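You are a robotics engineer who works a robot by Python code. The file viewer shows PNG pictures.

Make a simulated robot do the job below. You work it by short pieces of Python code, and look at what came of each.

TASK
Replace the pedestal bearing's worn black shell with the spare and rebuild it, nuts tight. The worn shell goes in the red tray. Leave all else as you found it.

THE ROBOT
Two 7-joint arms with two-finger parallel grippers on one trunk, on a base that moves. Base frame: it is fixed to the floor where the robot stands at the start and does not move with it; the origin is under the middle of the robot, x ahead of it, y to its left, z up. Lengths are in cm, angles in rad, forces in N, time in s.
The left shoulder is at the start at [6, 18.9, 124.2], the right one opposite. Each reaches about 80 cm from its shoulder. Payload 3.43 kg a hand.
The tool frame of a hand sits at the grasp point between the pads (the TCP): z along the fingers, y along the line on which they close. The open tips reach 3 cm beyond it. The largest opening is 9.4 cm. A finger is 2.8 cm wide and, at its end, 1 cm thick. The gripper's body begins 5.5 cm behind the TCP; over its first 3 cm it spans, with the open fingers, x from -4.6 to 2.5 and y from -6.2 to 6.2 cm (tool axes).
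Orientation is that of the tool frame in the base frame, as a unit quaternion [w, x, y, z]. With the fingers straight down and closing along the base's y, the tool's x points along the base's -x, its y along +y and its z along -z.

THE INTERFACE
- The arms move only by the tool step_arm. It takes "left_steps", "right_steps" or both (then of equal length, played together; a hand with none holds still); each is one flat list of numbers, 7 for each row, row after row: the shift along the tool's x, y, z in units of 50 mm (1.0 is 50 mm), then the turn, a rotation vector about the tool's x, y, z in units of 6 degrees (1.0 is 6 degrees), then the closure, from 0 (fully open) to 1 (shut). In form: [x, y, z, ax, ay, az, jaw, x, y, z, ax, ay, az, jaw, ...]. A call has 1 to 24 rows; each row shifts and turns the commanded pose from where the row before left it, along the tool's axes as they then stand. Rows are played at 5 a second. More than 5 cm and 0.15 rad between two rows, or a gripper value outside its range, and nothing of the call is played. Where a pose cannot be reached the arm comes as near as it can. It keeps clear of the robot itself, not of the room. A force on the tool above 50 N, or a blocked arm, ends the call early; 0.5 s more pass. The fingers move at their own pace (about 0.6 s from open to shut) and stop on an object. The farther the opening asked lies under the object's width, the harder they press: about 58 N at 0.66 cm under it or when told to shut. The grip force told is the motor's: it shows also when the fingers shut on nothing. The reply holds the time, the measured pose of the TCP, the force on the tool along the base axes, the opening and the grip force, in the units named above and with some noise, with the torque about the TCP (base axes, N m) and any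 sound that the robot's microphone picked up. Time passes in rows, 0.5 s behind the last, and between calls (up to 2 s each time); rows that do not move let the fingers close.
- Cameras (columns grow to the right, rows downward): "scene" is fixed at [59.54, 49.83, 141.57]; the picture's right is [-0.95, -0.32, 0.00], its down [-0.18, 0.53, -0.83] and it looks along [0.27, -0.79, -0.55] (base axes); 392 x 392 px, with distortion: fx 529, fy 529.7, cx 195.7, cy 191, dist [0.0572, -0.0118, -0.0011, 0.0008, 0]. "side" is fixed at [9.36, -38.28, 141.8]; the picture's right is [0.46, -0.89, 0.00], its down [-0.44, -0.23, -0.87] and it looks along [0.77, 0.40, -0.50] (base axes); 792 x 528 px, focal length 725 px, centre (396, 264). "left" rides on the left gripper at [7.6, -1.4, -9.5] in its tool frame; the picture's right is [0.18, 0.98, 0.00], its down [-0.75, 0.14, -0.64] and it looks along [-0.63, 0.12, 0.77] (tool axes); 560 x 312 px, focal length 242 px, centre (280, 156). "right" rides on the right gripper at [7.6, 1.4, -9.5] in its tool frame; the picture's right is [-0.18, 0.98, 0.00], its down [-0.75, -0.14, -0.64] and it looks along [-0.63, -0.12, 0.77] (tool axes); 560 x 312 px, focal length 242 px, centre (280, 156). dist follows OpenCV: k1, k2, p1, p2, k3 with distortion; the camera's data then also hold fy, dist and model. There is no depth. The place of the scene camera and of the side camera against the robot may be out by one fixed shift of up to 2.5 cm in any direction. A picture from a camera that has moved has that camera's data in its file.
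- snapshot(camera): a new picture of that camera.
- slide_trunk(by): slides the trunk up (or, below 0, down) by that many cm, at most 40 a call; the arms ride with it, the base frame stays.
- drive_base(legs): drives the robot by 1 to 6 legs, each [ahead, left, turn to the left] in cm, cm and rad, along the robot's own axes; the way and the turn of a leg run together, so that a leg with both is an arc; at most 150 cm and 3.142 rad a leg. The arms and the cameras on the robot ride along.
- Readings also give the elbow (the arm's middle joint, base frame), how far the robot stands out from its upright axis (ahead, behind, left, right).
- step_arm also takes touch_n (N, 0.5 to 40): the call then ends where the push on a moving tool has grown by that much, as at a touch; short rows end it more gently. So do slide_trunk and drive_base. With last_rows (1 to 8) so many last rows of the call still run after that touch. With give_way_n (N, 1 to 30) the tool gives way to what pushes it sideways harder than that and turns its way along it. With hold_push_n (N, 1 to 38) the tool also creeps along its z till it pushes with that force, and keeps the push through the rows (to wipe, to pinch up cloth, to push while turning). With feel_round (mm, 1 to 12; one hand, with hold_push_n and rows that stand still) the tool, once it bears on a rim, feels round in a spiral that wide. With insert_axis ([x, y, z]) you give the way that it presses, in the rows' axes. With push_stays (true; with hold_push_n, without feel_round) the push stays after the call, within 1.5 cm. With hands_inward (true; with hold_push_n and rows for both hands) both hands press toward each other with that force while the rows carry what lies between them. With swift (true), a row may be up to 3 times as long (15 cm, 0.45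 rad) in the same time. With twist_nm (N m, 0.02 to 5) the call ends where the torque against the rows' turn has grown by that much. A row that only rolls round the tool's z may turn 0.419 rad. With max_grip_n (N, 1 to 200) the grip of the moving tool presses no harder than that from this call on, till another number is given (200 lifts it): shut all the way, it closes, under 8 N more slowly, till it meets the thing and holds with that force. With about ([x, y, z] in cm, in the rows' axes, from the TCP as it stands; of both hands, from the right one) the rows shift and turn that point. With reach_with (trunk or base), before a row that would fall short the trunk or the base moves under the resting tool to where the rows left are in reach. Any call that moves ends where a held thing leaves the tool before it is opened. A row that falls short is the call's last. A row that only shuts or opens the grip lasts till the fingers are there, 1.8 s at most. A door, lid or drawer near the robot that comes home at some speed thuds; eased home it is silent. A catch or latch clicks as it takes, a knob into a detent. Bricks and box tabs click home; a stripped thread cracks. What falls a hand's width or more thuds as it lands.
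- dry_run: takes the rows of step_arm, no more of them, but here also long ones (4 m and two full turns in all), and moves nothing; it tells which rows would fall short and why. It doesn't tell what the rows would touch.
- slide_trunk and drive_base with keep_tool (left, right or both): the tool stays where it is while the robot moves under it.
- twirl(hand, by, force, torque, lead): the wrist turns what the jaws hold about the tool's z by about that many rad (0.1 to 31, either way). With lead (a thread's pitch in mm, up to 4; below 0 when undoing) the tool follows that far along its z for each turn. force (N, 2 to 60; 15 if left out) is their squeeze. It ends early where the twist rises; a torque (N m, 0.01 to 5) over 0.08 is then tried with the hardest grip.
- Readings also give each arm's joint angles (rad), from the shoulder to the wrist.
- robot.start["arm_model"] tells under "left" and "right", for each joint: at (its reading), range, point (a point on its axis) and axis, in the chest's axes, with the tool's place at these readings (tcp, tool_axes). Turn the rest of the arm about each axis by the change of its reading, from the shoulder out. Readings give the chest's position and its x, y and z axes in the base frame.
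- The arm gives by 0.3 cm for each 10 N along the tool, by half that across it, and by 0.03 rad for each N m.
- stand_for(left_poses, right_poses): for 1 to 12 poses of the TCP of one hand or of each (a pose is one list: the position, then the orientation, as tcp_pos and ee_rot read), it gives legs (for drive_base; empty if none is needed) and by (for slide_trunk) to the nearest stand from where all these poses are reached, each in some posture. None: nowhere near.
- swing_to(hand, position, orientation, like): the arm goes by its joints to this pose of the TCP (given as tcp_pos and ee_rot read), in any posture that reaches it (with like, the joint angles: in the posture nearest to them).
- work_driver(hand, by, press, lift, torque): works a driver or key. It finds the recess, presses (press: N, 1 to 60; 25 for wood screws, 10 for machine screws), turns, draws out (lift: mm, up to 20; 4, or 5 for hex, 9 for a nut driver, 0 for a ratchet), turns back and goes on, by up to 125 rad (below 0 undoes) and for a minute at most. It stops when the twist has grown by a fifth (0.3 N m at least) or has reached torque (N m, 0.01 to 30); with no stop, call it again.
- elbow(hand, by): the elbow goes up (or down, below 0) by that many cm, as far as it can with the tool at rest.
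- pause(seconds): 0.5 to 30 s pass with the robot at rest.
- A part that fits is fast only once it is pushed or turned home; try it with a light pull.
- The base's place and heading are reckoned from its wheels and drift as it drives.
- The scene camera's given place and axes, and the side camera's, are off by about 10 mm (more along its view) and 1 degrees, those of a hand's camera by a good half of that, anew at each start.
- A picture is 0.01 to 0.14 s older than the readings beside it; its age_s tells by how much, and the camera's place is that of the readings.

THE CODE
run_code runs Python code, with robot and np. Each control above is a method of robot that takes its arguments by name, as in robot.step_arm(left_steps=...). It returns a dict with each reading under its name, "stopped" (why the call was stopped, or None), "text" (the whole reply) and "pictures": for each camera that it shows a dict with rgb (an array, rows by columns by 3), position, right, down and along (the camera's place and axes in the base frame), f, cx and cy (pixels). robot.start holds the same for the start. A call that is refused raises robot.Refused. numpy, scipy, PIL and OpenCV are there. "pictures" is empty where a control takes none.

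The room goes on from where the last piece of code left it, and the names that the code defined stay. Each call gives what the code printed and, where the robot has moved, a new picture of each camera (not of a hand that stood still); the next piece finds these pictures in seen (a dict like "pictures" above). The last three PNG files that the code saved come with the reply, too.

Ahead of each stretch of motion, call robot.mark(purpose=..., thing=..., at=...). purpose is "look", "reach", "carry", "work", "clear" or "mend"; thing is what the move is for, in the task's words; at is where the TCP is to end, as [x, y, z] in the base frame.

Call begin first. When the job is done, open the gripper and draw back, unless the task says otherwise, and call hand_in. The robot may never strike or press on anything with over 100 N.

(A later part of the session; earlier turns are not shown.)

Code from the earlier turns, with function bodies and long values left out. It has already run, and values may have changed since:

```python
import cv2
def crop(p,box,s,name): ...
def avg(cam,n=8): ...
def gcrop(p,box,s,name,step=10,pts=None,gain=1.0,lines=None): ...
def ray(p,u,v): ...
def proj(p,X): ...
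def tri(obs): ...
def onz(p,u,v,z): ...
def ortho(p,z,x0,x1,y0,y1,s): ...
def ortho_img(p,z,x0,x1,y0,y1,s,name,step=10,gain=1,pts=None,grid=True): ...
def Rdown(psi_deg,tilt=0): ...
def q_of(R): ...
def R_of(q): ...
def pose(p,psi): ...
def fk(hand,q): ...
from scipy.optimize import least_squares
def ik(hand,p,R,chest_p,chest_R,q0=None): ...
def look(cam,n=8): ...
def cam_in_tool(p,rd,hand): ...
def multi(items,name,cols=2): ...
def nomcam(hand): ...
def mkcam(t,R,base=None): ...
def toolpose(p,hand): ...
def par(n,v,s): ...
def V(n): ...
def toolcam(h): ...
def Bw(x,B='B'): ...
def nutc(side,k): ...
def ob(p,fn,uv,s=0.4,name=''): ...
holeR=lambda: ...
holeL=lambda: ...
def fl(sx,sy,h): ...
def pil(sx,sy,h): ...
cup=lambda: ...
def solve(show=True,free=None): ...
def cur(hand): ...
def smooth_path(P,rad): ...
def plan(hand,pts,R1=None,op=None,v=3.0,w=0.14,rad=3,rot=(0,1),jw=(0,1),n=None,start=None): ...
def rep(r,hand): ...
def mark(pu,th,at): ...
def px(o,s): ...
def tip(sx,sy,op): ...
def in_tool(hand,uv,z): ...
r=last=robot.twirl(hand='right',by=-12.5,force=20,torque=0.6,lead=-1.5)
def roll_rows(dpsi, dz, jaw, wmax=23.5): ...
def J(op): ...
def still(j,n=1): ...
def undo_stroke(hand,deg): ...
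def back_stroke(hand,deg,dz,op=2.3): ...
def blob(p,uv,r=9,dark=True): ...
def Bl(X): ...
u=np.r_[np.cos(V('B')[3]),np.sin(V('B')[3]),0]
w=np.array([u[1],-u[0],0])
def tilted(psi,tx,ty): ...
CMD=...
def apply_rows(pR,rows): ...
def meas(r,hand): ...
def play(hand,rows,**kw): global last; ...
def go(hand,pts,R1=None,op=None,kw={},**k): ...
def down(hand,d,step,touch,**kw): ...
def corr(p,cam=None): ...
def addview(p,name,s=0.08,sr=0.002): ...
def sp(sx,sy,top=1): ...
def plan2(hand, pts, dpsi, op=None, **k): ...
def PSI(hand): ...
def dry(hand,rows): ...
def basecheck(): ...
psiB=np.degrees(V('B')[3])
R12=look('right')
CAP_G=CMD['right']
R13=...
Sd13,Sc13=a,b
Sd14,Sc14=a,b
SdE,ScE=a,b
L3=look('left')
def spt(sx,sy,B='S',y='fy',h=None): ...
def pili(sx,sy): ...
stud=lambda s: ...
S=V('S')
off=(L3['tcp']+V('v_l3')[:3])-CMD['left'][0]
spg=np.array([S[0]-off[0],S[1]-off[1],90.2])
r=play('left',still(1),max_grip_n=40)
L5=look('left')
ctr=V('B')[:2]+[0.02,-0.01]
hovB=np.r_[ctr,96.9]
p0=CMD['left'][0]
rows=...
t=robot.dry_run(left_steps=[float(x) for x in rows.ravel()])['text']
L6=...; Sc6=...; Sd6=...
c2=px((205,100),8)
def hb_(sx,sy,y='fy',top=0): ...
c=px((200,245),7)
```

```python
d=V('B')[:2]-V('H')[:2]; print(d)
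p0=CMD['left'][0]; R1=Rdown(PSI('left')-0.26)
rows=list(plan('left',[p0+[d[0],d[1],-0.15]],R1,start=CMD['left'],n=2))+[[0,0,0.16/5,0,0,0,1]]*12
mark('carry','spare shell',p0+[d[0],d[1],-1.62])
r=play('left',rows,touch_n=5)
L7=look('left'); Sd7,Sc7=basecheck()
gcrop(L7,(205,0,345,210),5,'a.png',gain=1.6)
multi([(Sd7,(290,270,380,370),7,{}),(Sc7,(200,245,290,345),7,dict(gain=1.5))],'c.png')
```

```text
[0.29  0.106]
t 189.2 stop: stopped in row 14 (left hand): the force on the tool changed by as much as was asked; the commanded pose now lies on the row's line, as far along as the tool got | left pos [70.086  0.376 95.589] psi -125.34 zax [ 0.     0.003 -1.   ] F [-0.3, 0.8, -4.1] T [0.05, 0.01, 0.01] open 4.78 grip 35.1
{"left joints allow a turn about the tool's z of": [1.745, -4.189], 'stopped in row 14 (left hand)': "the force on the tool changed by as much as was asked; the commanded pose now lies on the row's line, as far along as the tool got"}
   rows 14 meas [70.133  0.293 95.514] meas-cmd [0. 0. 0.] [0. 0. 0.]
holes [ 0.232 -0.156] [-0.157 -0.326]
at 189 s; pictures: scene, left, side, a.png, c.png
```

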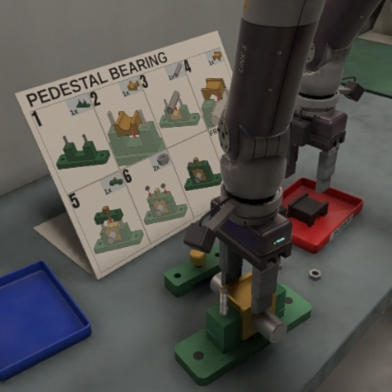

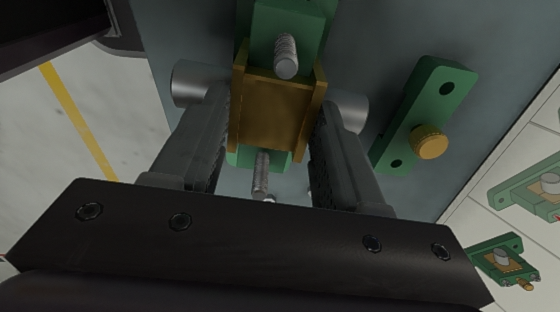

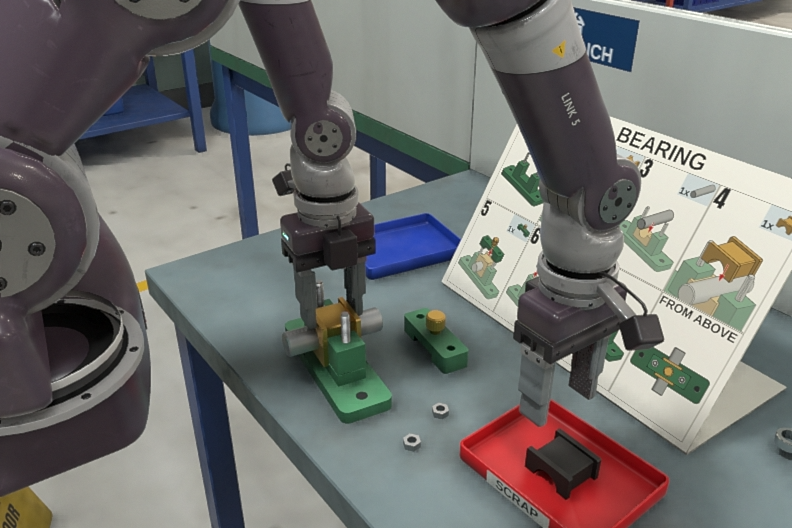

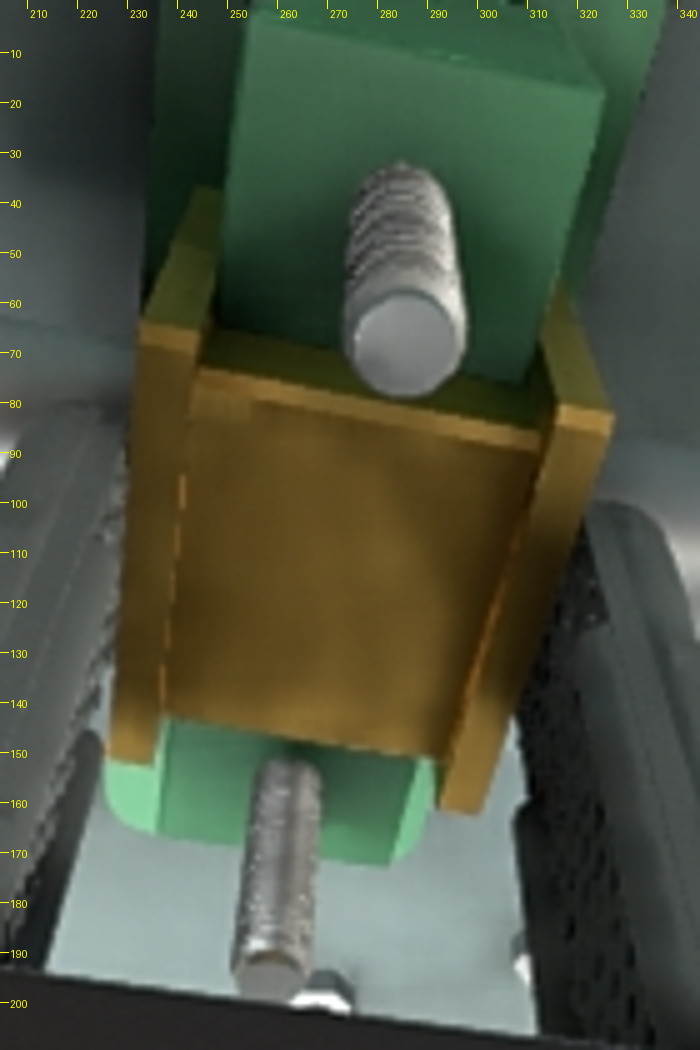

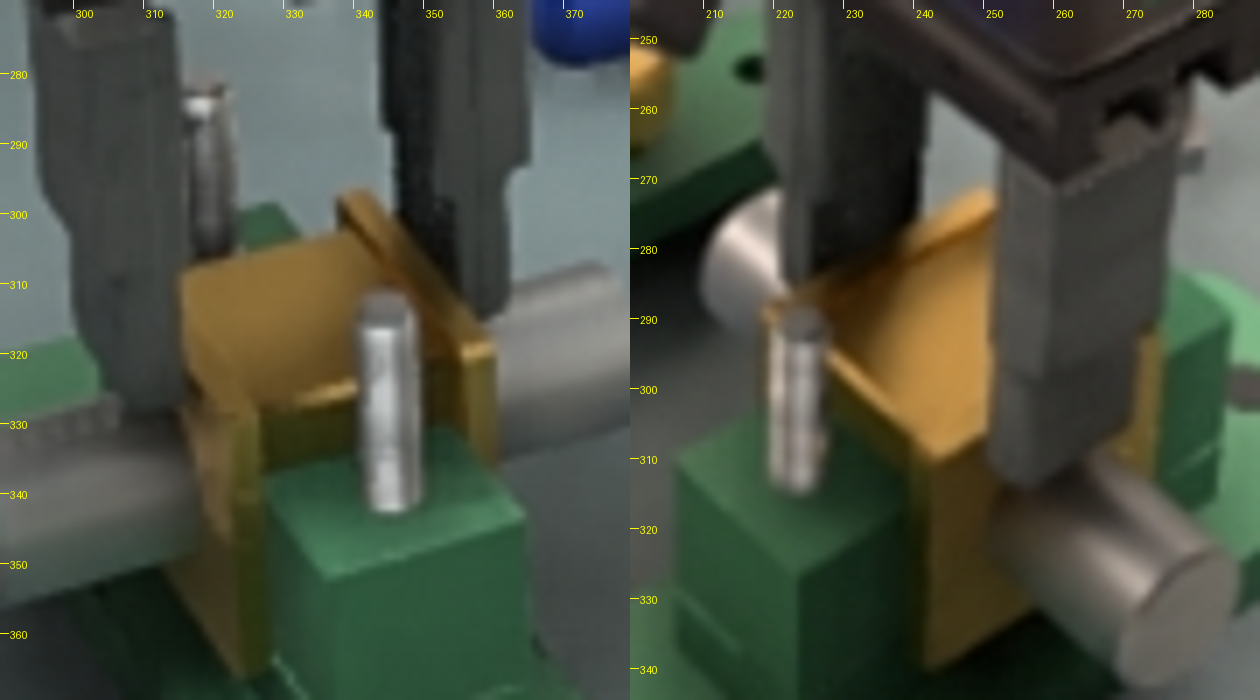

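```python
p0=CMD['left'][0]
mark('work','spare shell',p0-[0,0,.3])
r=play('left',[[0,0,.15/5,0,0,0,1]]*2+still(1,2))
away=np.array([84,22,104.])
mark('clear','spare shell',away)
play('left',still(J(6.2)))
go('left',[p0+[0,0,7],away],Rdown(-80),rot=(.25,1),rad=3,v=3)
Sd8,Sc8=basecheck()
multi([(Sd14,(275,270,405,430),5,{}),(Sd8,(275,270,405,430),5,{})],'a.png')
multi([(Sc14,(168,240,320,392),4.5,dict(gain=1.4)),(Sc8,(168,240,320,392),4.5,dict(gain=1.4))],'b.png')
```

```text
t 190.0 stop: None | left pos [70.08   0.386 95.585] psi -125.35 zax [ 0.001  0.002 -1.   ] F [-1.2, 2.0, 5.5] T [0.0, 0.0, 0.01] open 4.78 grip 35.5
{'left_mean force': [-1.06, 0.94, 5.4], 'right_mean force': [-0.06, 0.39, -0.02], "left joints allow a turn about the tool's z of": [1.745, -4.189]}
   rows 4 meas [70.13   0.298 95.513] meas-cmd [-0.003  0.004  0.298] [-0.002  0.    -0.   ]
t 191.2 stop: None | left pos [70.181  0.289 95.528] psi -125.26 zax [-0.001  0.004 -1.   ] F [0.7, 0.3, -0.4] T [0.01, -0.03, 0.01] open 6.19 grip 0.1
{'left_mean force': [-0.51, 0.05, -0.68], 'right_mean force': [-0.18, -0.07, 0.01], "left joints allow a turn about the tool's z of": [1.745, -4.189]}
   rows 1 meas [70.206  0.24  95.499] meas-cmd [ 0.072 -0.054  0.285] [0.001 0.002 0.001]
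t 194.9 stop: None | left pos [ 83.987  22.15  103.973] psi -80.05 zax [-0.007  0.001 -1.   ] F [0.4, 0.0, -0.1] T [0.0, 0.01, 0.0] open 6.19 grip 0.0
{"left joints allow a turn about the tool's z of": [1.745, -4.189]}
   rows 14 meas [ 83.993  22.085 103.967] meas-cmd [-0.007  0.085 -0.033] [ 0.002  0.006 -0.002]
holes [ 0.268 -0.096] [-0.302 -0.312]
at 195 s; pictures: scene, left, side, a.png, b.png
```

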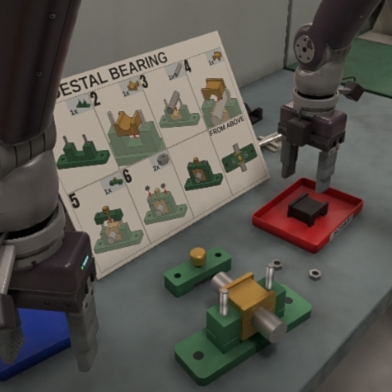

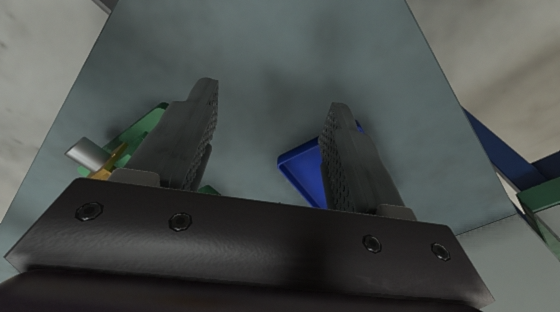

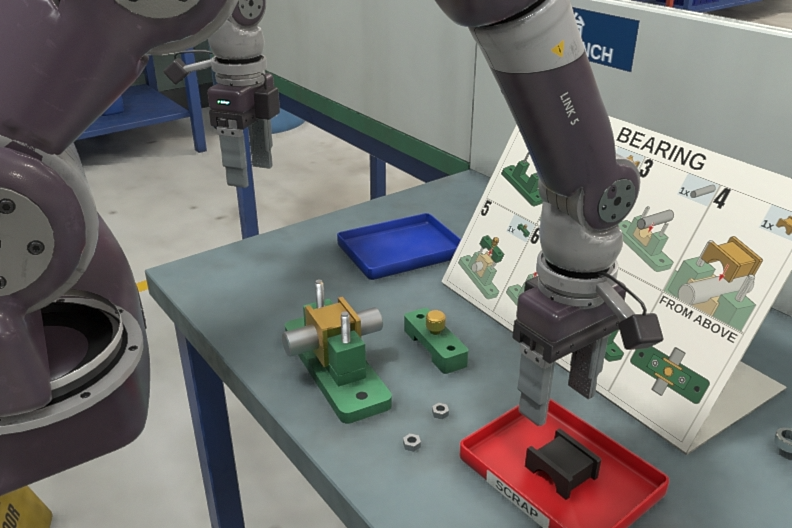

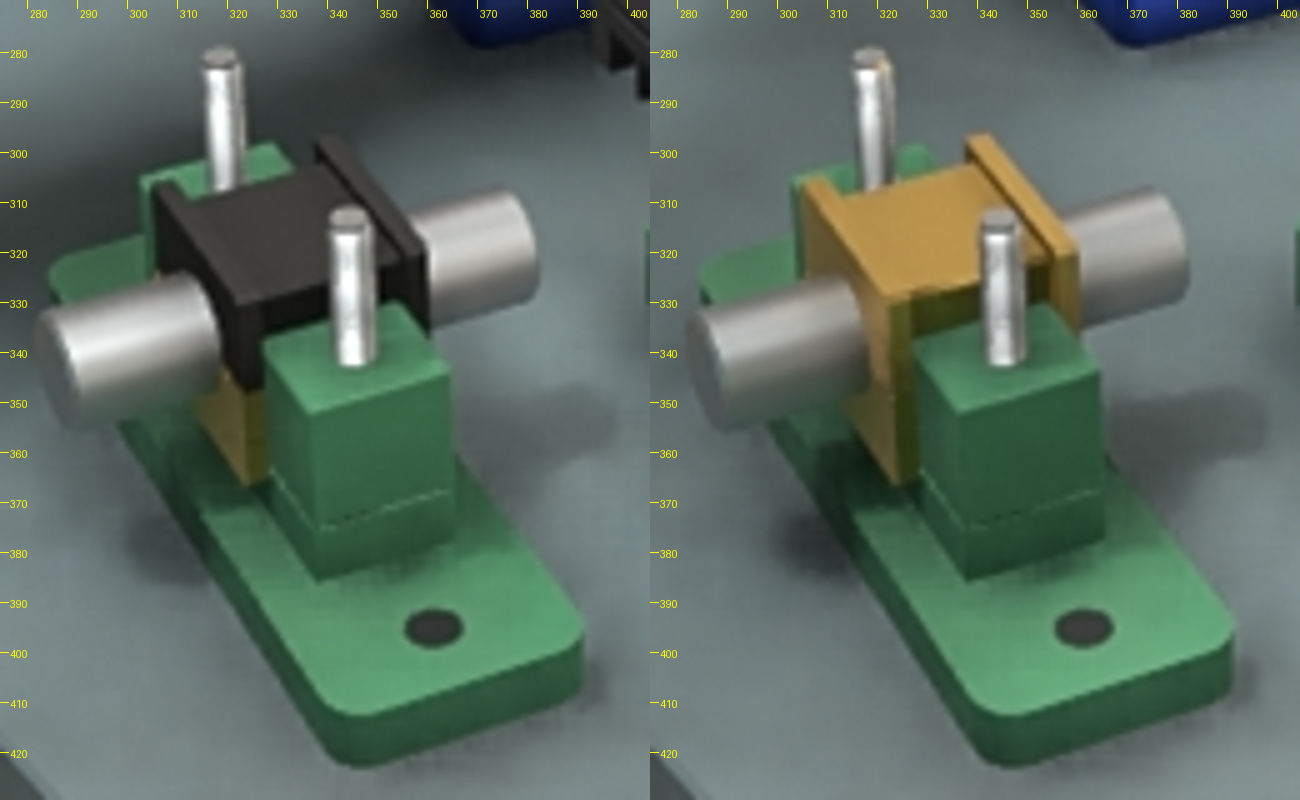

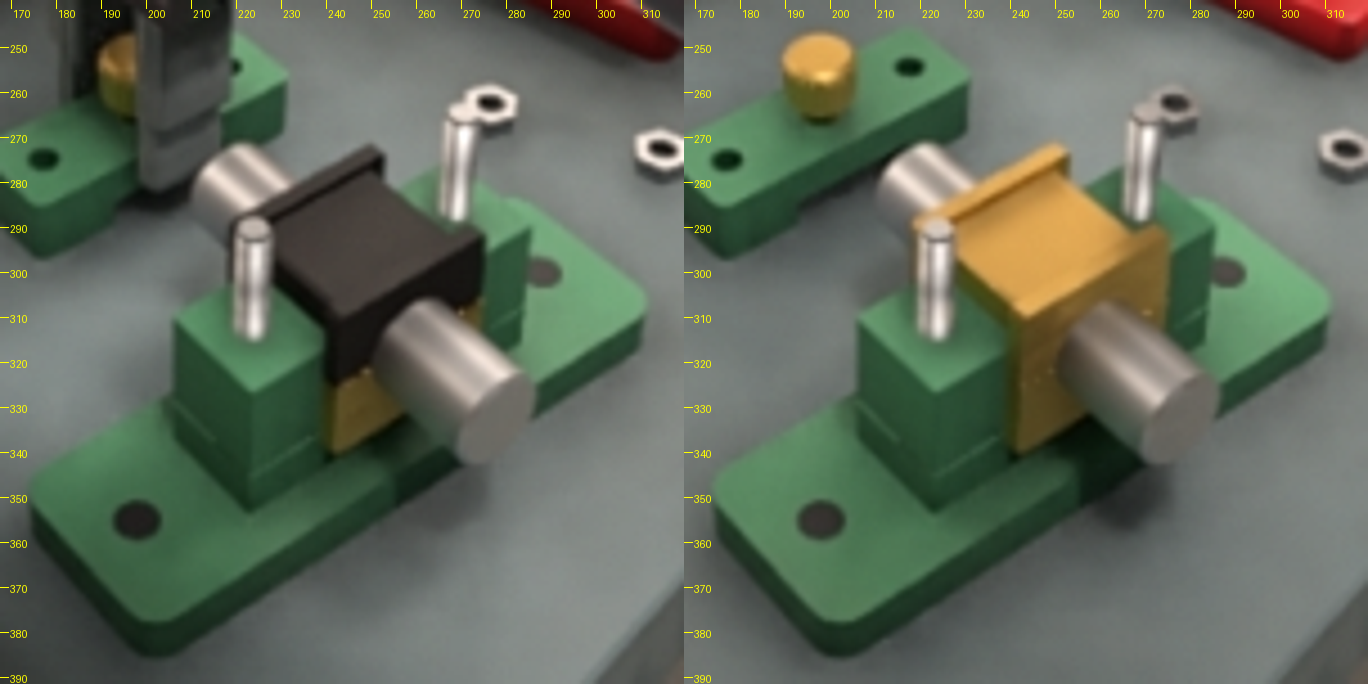

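```python
capp=np.array([79.62,-8.9,89.42])
mark('reach','bearing cap',capp)
go('right',[capp+[0,0,6],capp],Rdown(psiB),5.0,rad=4.5,v=3,rot=(0,.7),jw=(0,.6))
R17=look('right')
def holes(p):
    return blob(p,(269,64),20),blob(p,(295,186),12)
def shift(p,q,box):
    a=cv2.cvtColor(p['rgb'],cv2.COLOR_RGB2GRAY).astype(np.float32);b=cv2.cvtColor(q['rgb'],cv2.COLOR_RGB2GRAY).astype(np.float32)
    x0,y0,x1,y1=box; m=8
    T=cv2.resize(a[y0:y1,x0:x1],None,fx=8,fy=8,interpolation=cv2.INTER_CUBIC); I=cv2.resize(b[y0-m:y1+m,x0-m:x1+m],None,fx=8,fy=8,interpolation=cv2.INTER_CUBIC)
    R=cv2.matchTemplate(I,T,cv2.TM_CCOEFF_NORMED); _,v,_,l=cv2.minMaxLoc(R); return np.array(l)/8-m,round(v,2)
print(shift(R13,R17,(250,46,288,84)),shift(R13,R17,(265,175,320,208)))
multi([(R13,(180,0,400,220),3,dict(gain=1.2)),(R17,(180,0,400,220),3,dict(gain=1.2))],'a.png')
```

```text
t 198.3 stop: None | right pos [79.576 -8.9   89.36 ] psi 55.13 zax [ 0.003 -0.005 -1.   ] F [0.5, -0.1, 0.1] T [-0.02, -0.03, 0.02] open 4.98 grip 0.1
{"right joints allow a turn about the tool's z of": [4.014, -1.92]}
   rows 12 meas [79.518 -8.88  89.32 ] meas-cmd [-0.102  0.02  -0.1  ] [-0.004 -0.001  0.004]
(array([-3.375,  2.625]), 0.99) (array([-2.375,  2.375]), 0.93)
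at 198 s; pictures: scene, right, side, a.png
```

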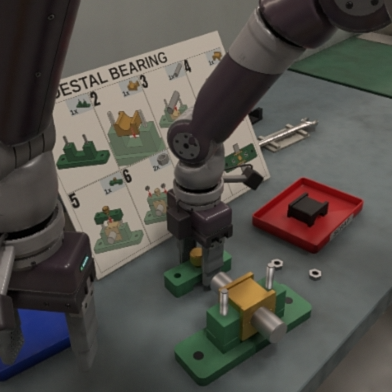

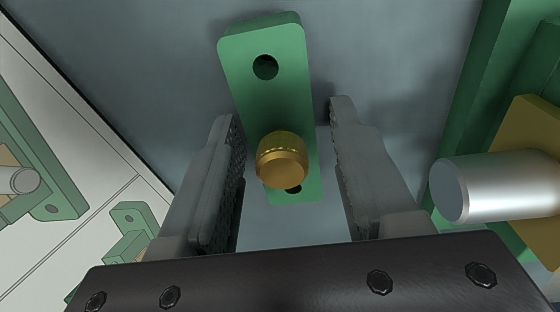

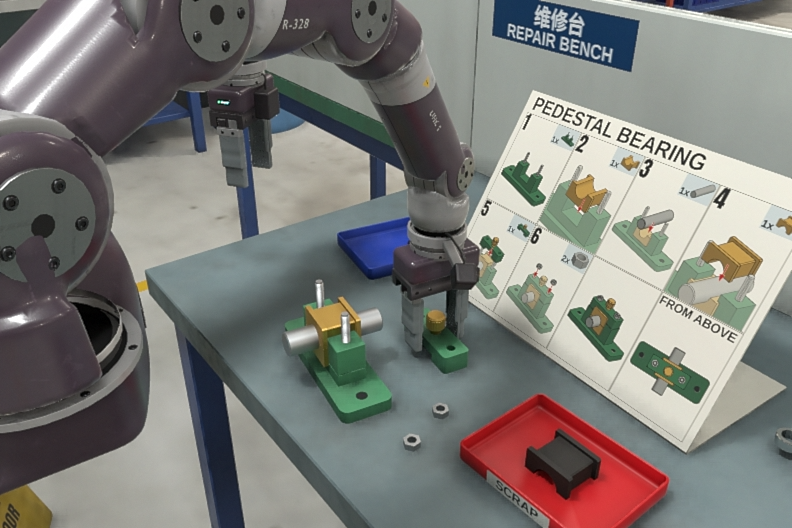

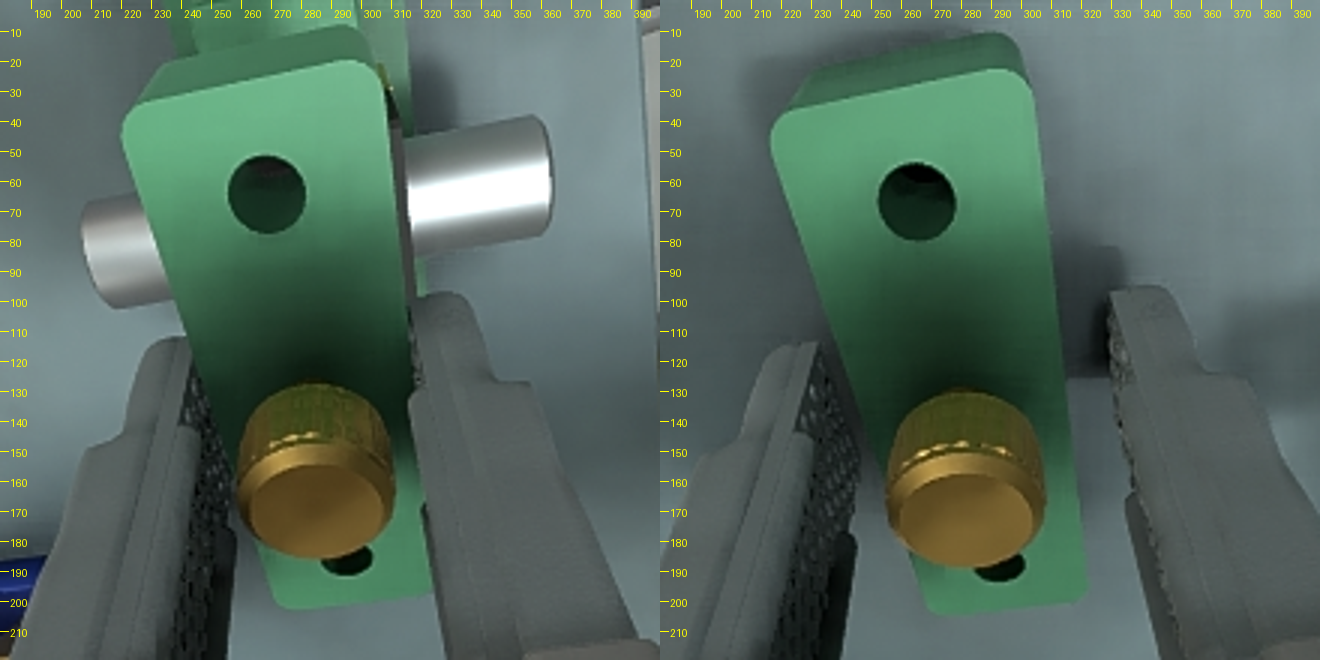

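```python
r=play('right',[[0,-.15/5,0,0,0,0,J(4.4)]]+still(1),max_grip_n=45)
hovC=CAP_G[0]+[0.06,0,4.3]
mark('carry','bearing cap',CAP_G[0])
p0=CMD['right'][0]
go('right',[[p0[0],p0[1],101.8],hovC+[0,0,1.3],hovC],Rdown(psiB),rad=[4.5,1.2],v=2.2)
R18=look('right'); Sd18,Sc18=basecheck()
print(shift(R13,R18,(250,46,288,84)),shift(R13,R18,(265,175,320,208)))
multi([(R13,(180,0,400,220),3,dict(gain=1.2)),(R18,(180,0,400,220),3,dict(gain=1.2))],'a.png')
multi([(Sd13,(290,240,380,360),7,{}),(Sd18,(290,240,380,360),7,{})],'b.png')
multi([(Sc13,(200,225,295,335),7,dict(gain=1.4)),(Sc18,(200,225,295,335),7,dict(gain=1.4))],'c.png')
```

```text
t 199.5 stop: None | right pos [79.581 -9.011 89.321] psi 55.33 zax [ 0.001 -0.005 -1.   ] F [0.4, -2.5, 4.4] T [-0.16, 0.22, 0.07] open 3.58 grip 40.3
{"right joints allow a turn about the tool's z of": [4.014, -1.92]}
   rows 2 meas [79.541 -8.995 89.305] meas-cmd [-0.202 -0.009 -0.115] [-0.005  0.     0.006]
t 202.7 stop: None | right pos [ 69.975   0.116 100.444] psi 55.26 zax [ 0.002 -0.001 -1.   ] F [-1.2, 0.2, -5.9] T [-0.05, 0.0, -0.01] open 3.58 grip 40.8
{"right joints allow a turn about the tool's z of": [3.84, -2.094]}
   rows 14 meas [ 69.993   0.208 100.462] meas-cmd [-0.15   0.068 -0.058] [-0.001 -0.     0.005]
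holes [ 0.269 -0.11 ] [-0.211 -0.322]
(array([0.625, 3.125]), 0.97) (array([0.375, 2.5  ]), 0.81)
at 203 s; pictures: scene, right, side, a.png, b.png, c.png
```

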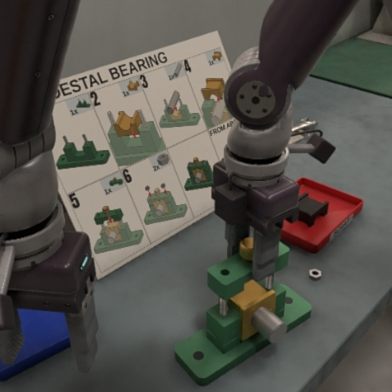

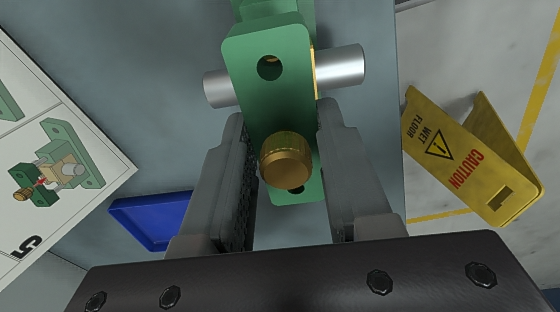

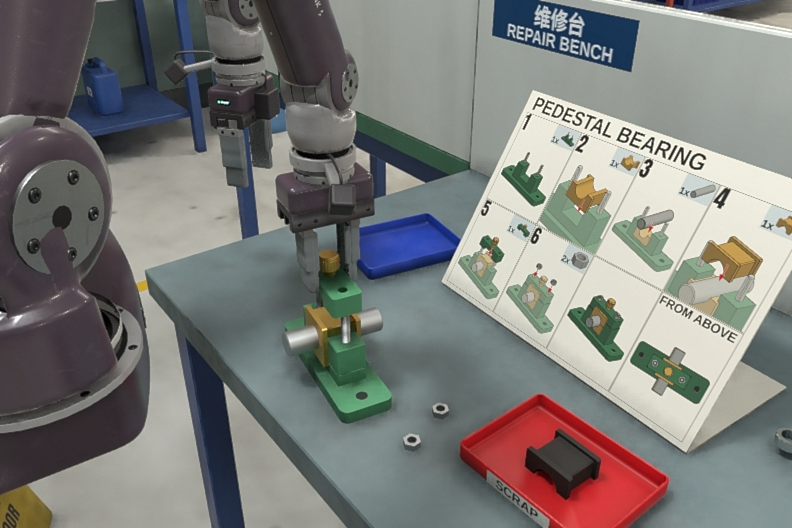

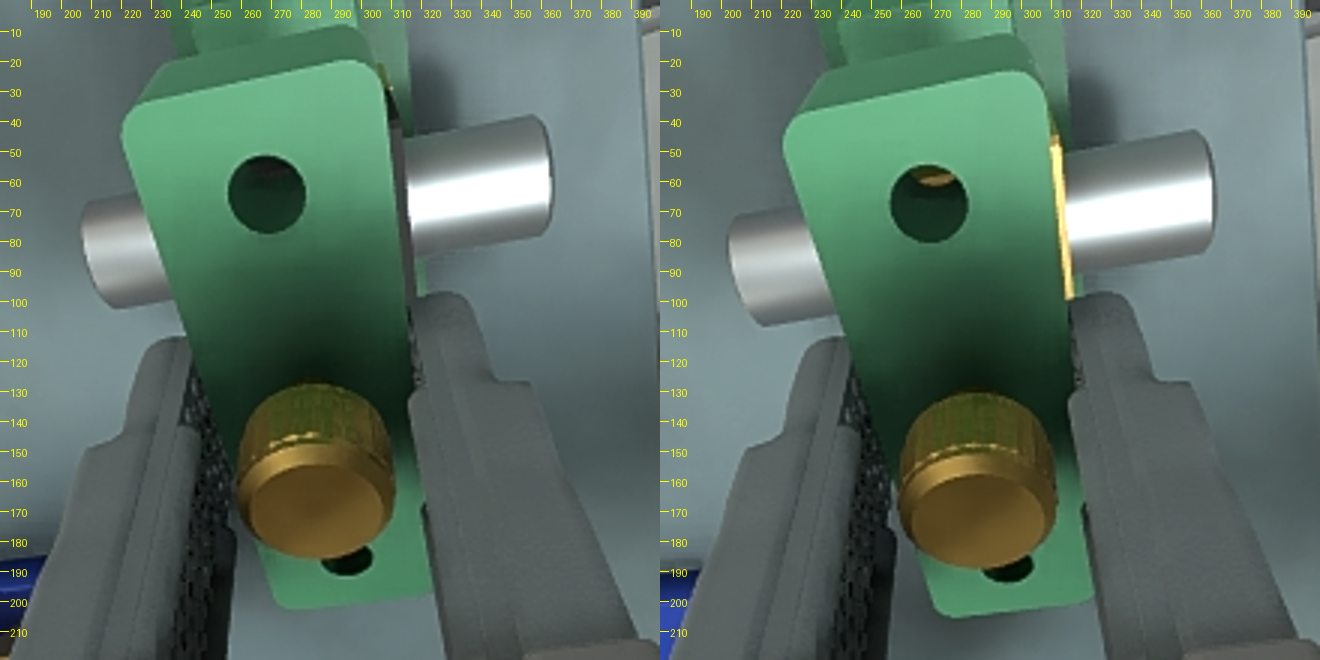

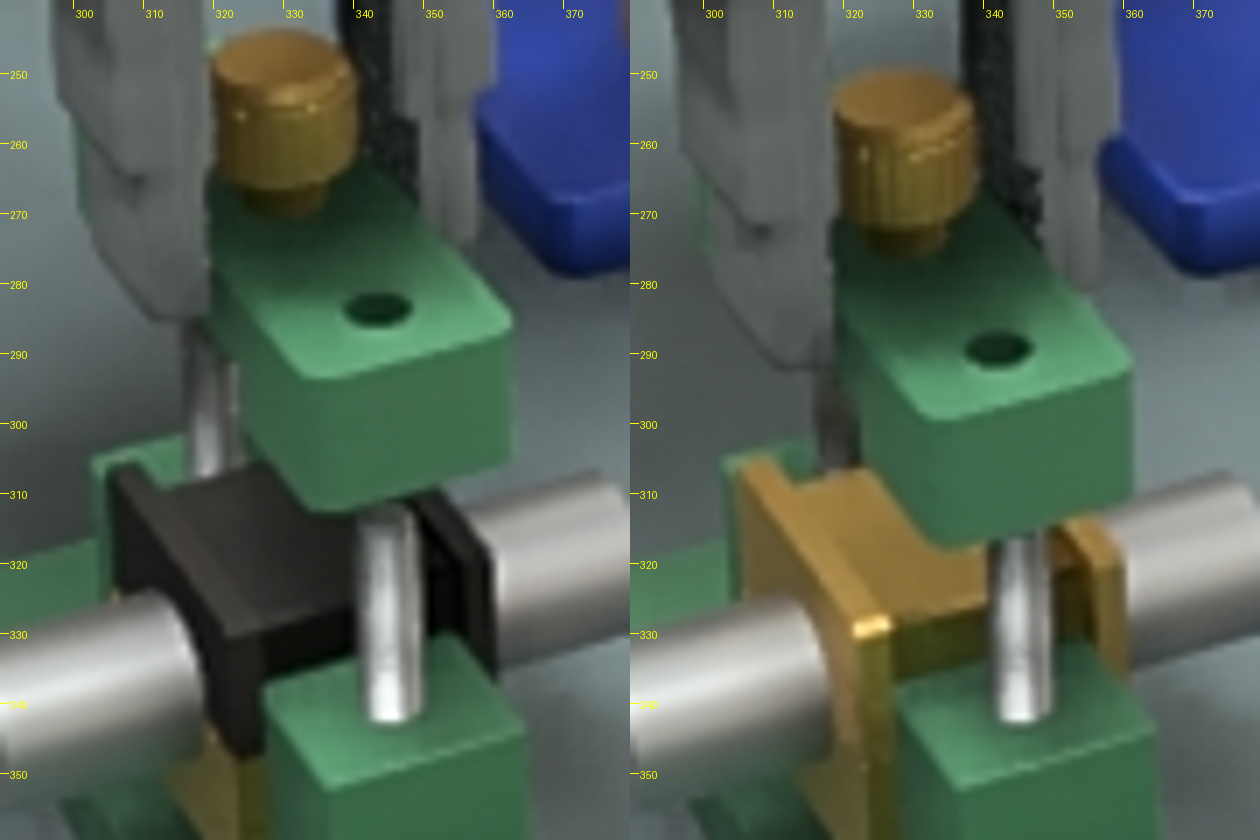

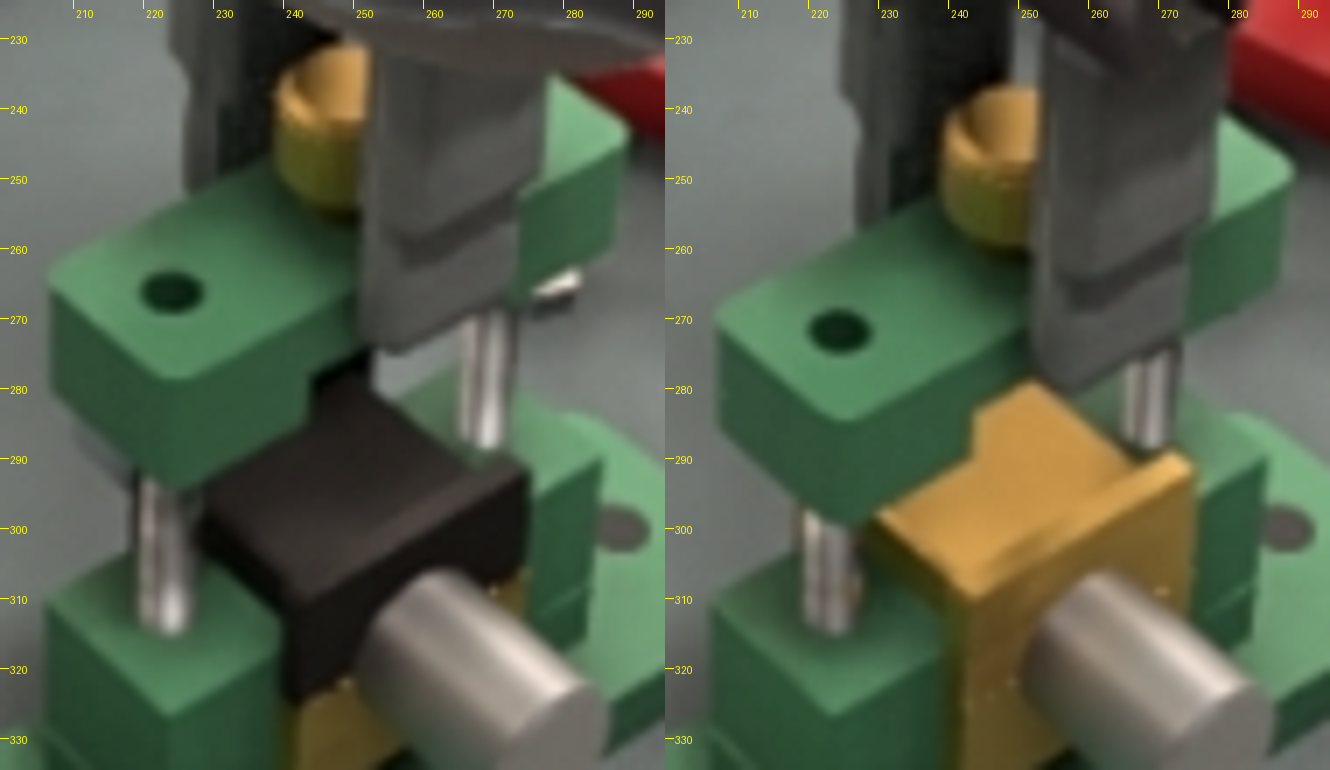

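```python
def dark(p,uv,r=7):
    x0,y0=int(round(uv[0]))-r,int(round(uv[1]))-r+2
    g=p['rgb'][y0:y0+2*r-3,x0:x0+2*r+1,1].astype(float); lo,hi=g.min(),np.percentile(g,55)
    w=np.clip(((hi-g)/(hi-lo)-0.35)/0.45,0,1); Y,X=np.mgrid[:g.shape[0],:g.shape[1]]
    return np.array([x0+(w*X).sum()/w.sum(),y0+(w*Y).sum()/w.sum()])
csd,csc=corr(SdE),corr(ScE)
def capfit(a,ua,b,ub):
    u1,u2=dark(a,ua),dark(b,ub)
    f=lambda x:np.r_[proj(csd,Bw([-V('ds')+x[0],x[1],x[2]]))[0]-u1,proj(csc,Bw([V('ds')+x[0],x[1],x[2]]))[0]-u2]
    s=least_squares(f,[0,0,13]); print(u1,u2,s.x,s.fun); return s.x
x13=capfit(Sd13,(343.5,284),Sc13,(224,266)); x18=capfit(Sd18,(342,289.5),Sc18,(224.5,272))
print('stud tops pred',proj(csd,stud(-1)()),proj(csc,stud(1)()),'seen',px((275,270),7)(488,308),px((168,235),7)(394,390))
print('cup side',shift(Sd13,Sd18,(321,243,340,266)),'hole',shift(Sd13,Sd18,(335,279,352,290)))
print('scene corner',shift(Sc13,Sc18,(279,238,291,250)),'hole',shift(Sc13,Sc18,(217,260,231,272)))
```

```text
[342.959 282.969] [224.169 266.318] [ 0.069  0.    14.19 ] [-0.155  0.178 -0.14  -0.209]
[341.389 288.611] [224.543 271.861] [ 0.139  0.179 13.479] [-0.11   0.124 -0.099 -0.146]
stud tops pred [[344.255 313.516]] [[223.984 290.655]] seen (344.2142857142857, 313.5) (223.78571428571428, 290.2142857142857)
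cup side (array([-1.25,  5.75]), 0.89) hole (array([-1.5 ,  5.75]), 0.99)
scene corner (array([0.125, 5.375]), 0.98) hole (array([0.375, 5.625]), 0.99)
at 203 s; pictures: none, as the robot has not moved
```

```python
Yb=-w
d=-0.09*u-0.19*Yb
p0=CMD['right'][0]; zc0=meas(last,'right')[0][2]
rows=list(plan('right',[p0+d+[0,0,-.3]],Rdown(PSI('right')-0.22),start=CMD['right'],n=2))+[[0,0,s/5,0,0,0,1] for s in [.15]*5+[.25]+[.35]*7+[.25,.2,.15,.15,.15,.15]]
mark('carry','bearing cap',p0+d+[0,0,-4.3])
r=play('right',rows,touch_n=8)
print('went',zc0-CMD['right'][0][2])
R19=look('right'); Sd19,Sc19=basecheck()
multi([(R12,(180,0,400,220),3,dict(gain=1.2)),(R19,(180,0,400,220),3,dict(gain=1.2))],'a.png')
multi([(Sd19,(290,270,380,380),7,{}),(Sc19,(200,250,295,360),7,dict(gain=1.4))],'b.png')
```

```text
t 206.1 stop: stopped in row 14 (right hand): the force on the tool changed by as much as was asked; the commanded pose now lies on the row's line, as far along as the tool got | right pos [69.958  0.041 97.475] psi 54.93 zax [-0.002 -0.002 -1.   ] F [-1.2, 1.2, -3.7] T [0.0, 0.11, 0.05] open 3.58 grip 40.8
{"right joints allow a turn about the tool's z of": [3.84, -2.094], 'stopped in row 14 (right hand)': "the force on the tool changed by as much as was asked; the commanded pose now lies on the row's line, as far along as the tool got"}
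   rows 21 meas [70.009  0.056 97.527] meas-cmd [0. 0. 0.] [0. 0. 0.]
went 2.9347499651353246
holes [ 0.281 -0.075] [-0.258 -0.274]
at 206 s; pictures: scene, right, side, a.png, b.png
```

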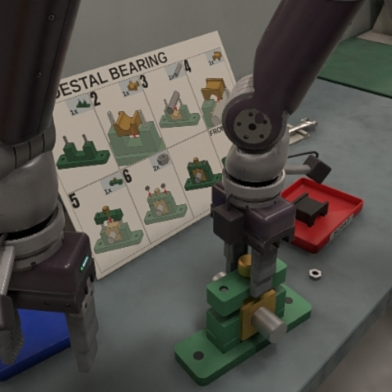

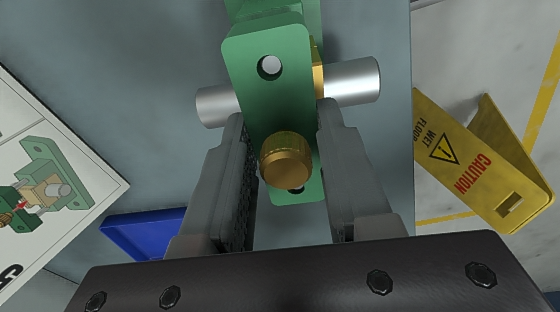

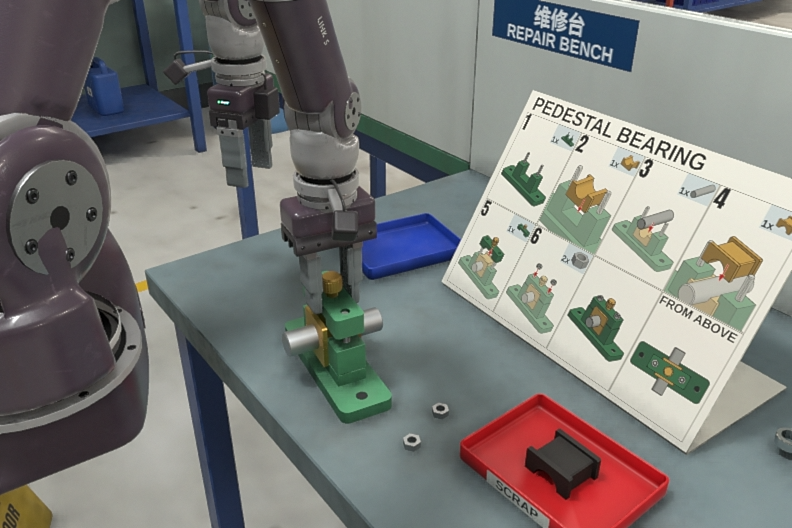

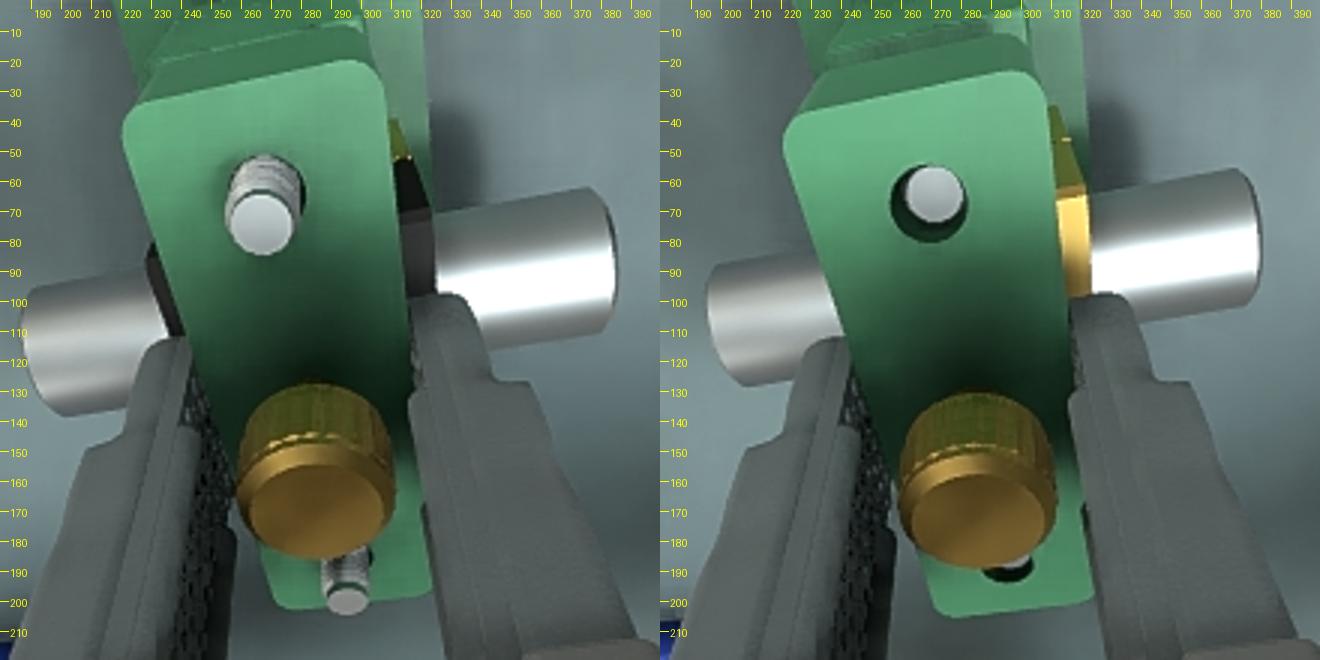

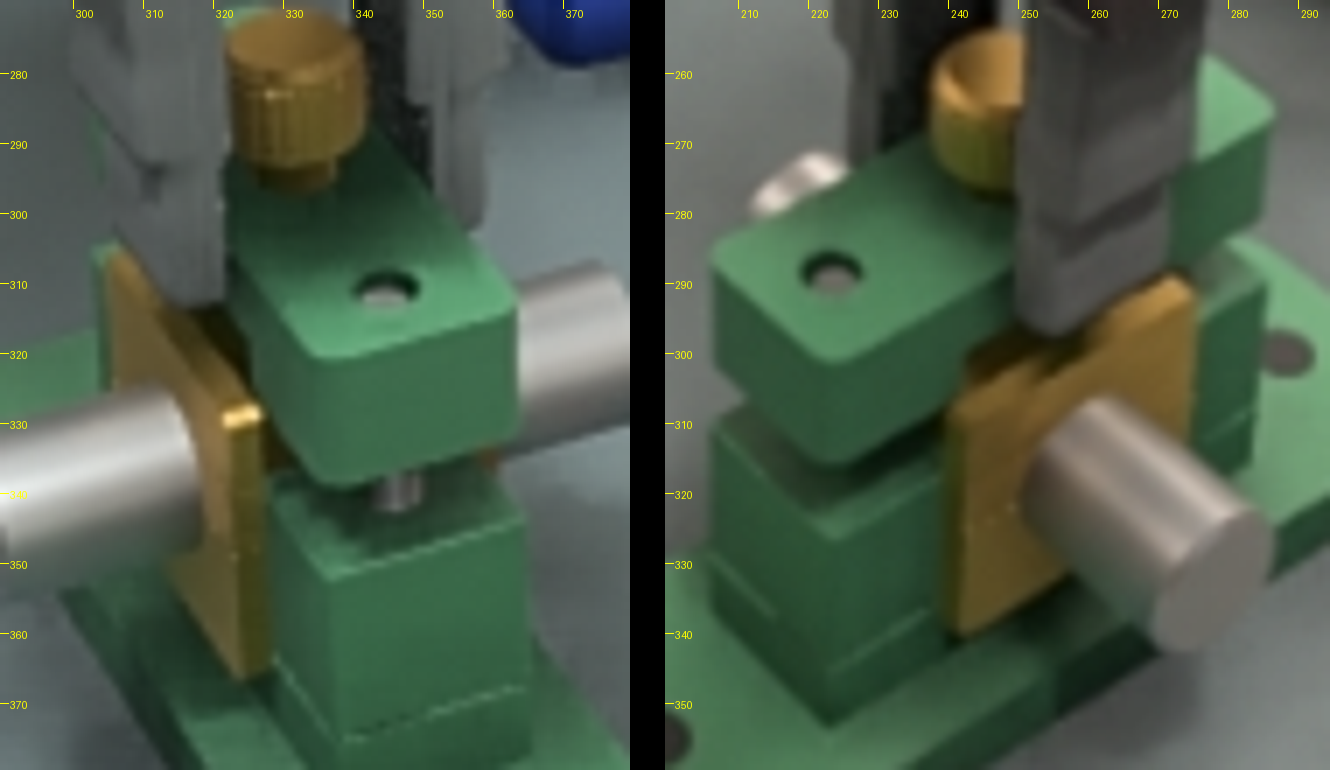

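```python
p0=CMD['right'][0]
d=0.07*Yb
rows=list(plan('right',[p0+d+[0,0,.04]],None,start=CMD['right'],n=1))+[[0,0,s/5,0,0,0,1] for s in [.1]*3+[.2]*5+[.15]*5]
mark('carry','bearing cap',p0+d+[0,0,-1.4])
r=play('right',rows,touch_n=8)
print('went',zc0-CMD['right'][0][2])
R19=look('right'); Sd19,Sc19=basecheck()
multi([(R12,(180,0,400,220),3,dict(gain=1.2)),(R19,(180,0,400,220),3,dict(gain=1.2))],'a.png')
multi([(Sd19,(290,270,380,380),7,{}),(Sc19,(200,250,295,360),7,dict(gain=1.4))],'b.png')
```

```text
t 207.7 stop: stopped in row 6 (right hand): the force on the tool changed by as much as was asked; the commanded pose now lies on the row's line, as far along as the tool got | right pos [69.986 -0.046 97.45 ] psi 54.89 zax [-0.002 -0.002 -1.   ] F [-0.5, -0.7, -5.9] T [0.03, 0.05, -0.01] open 3.58 grip 40.4
{"right joints allow a turn about the tool's z of": [3.84, -2.094], 'stopped in row 6 (right hand)': "the force on the tool changed by as much as was asked; the commanded pose now lies on the row's line, as far along as the tool got"}
   rows 14 meas [69.973  0.022 97.46 ] meas-cmd [0. 0. 0.] [0. 0. 0.]
went 3.0019488448245824
holes [ 0.237 -0.075] [-0.176 -0.288]
at 208 s; pictures: scene, side, a.png, b.png
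```

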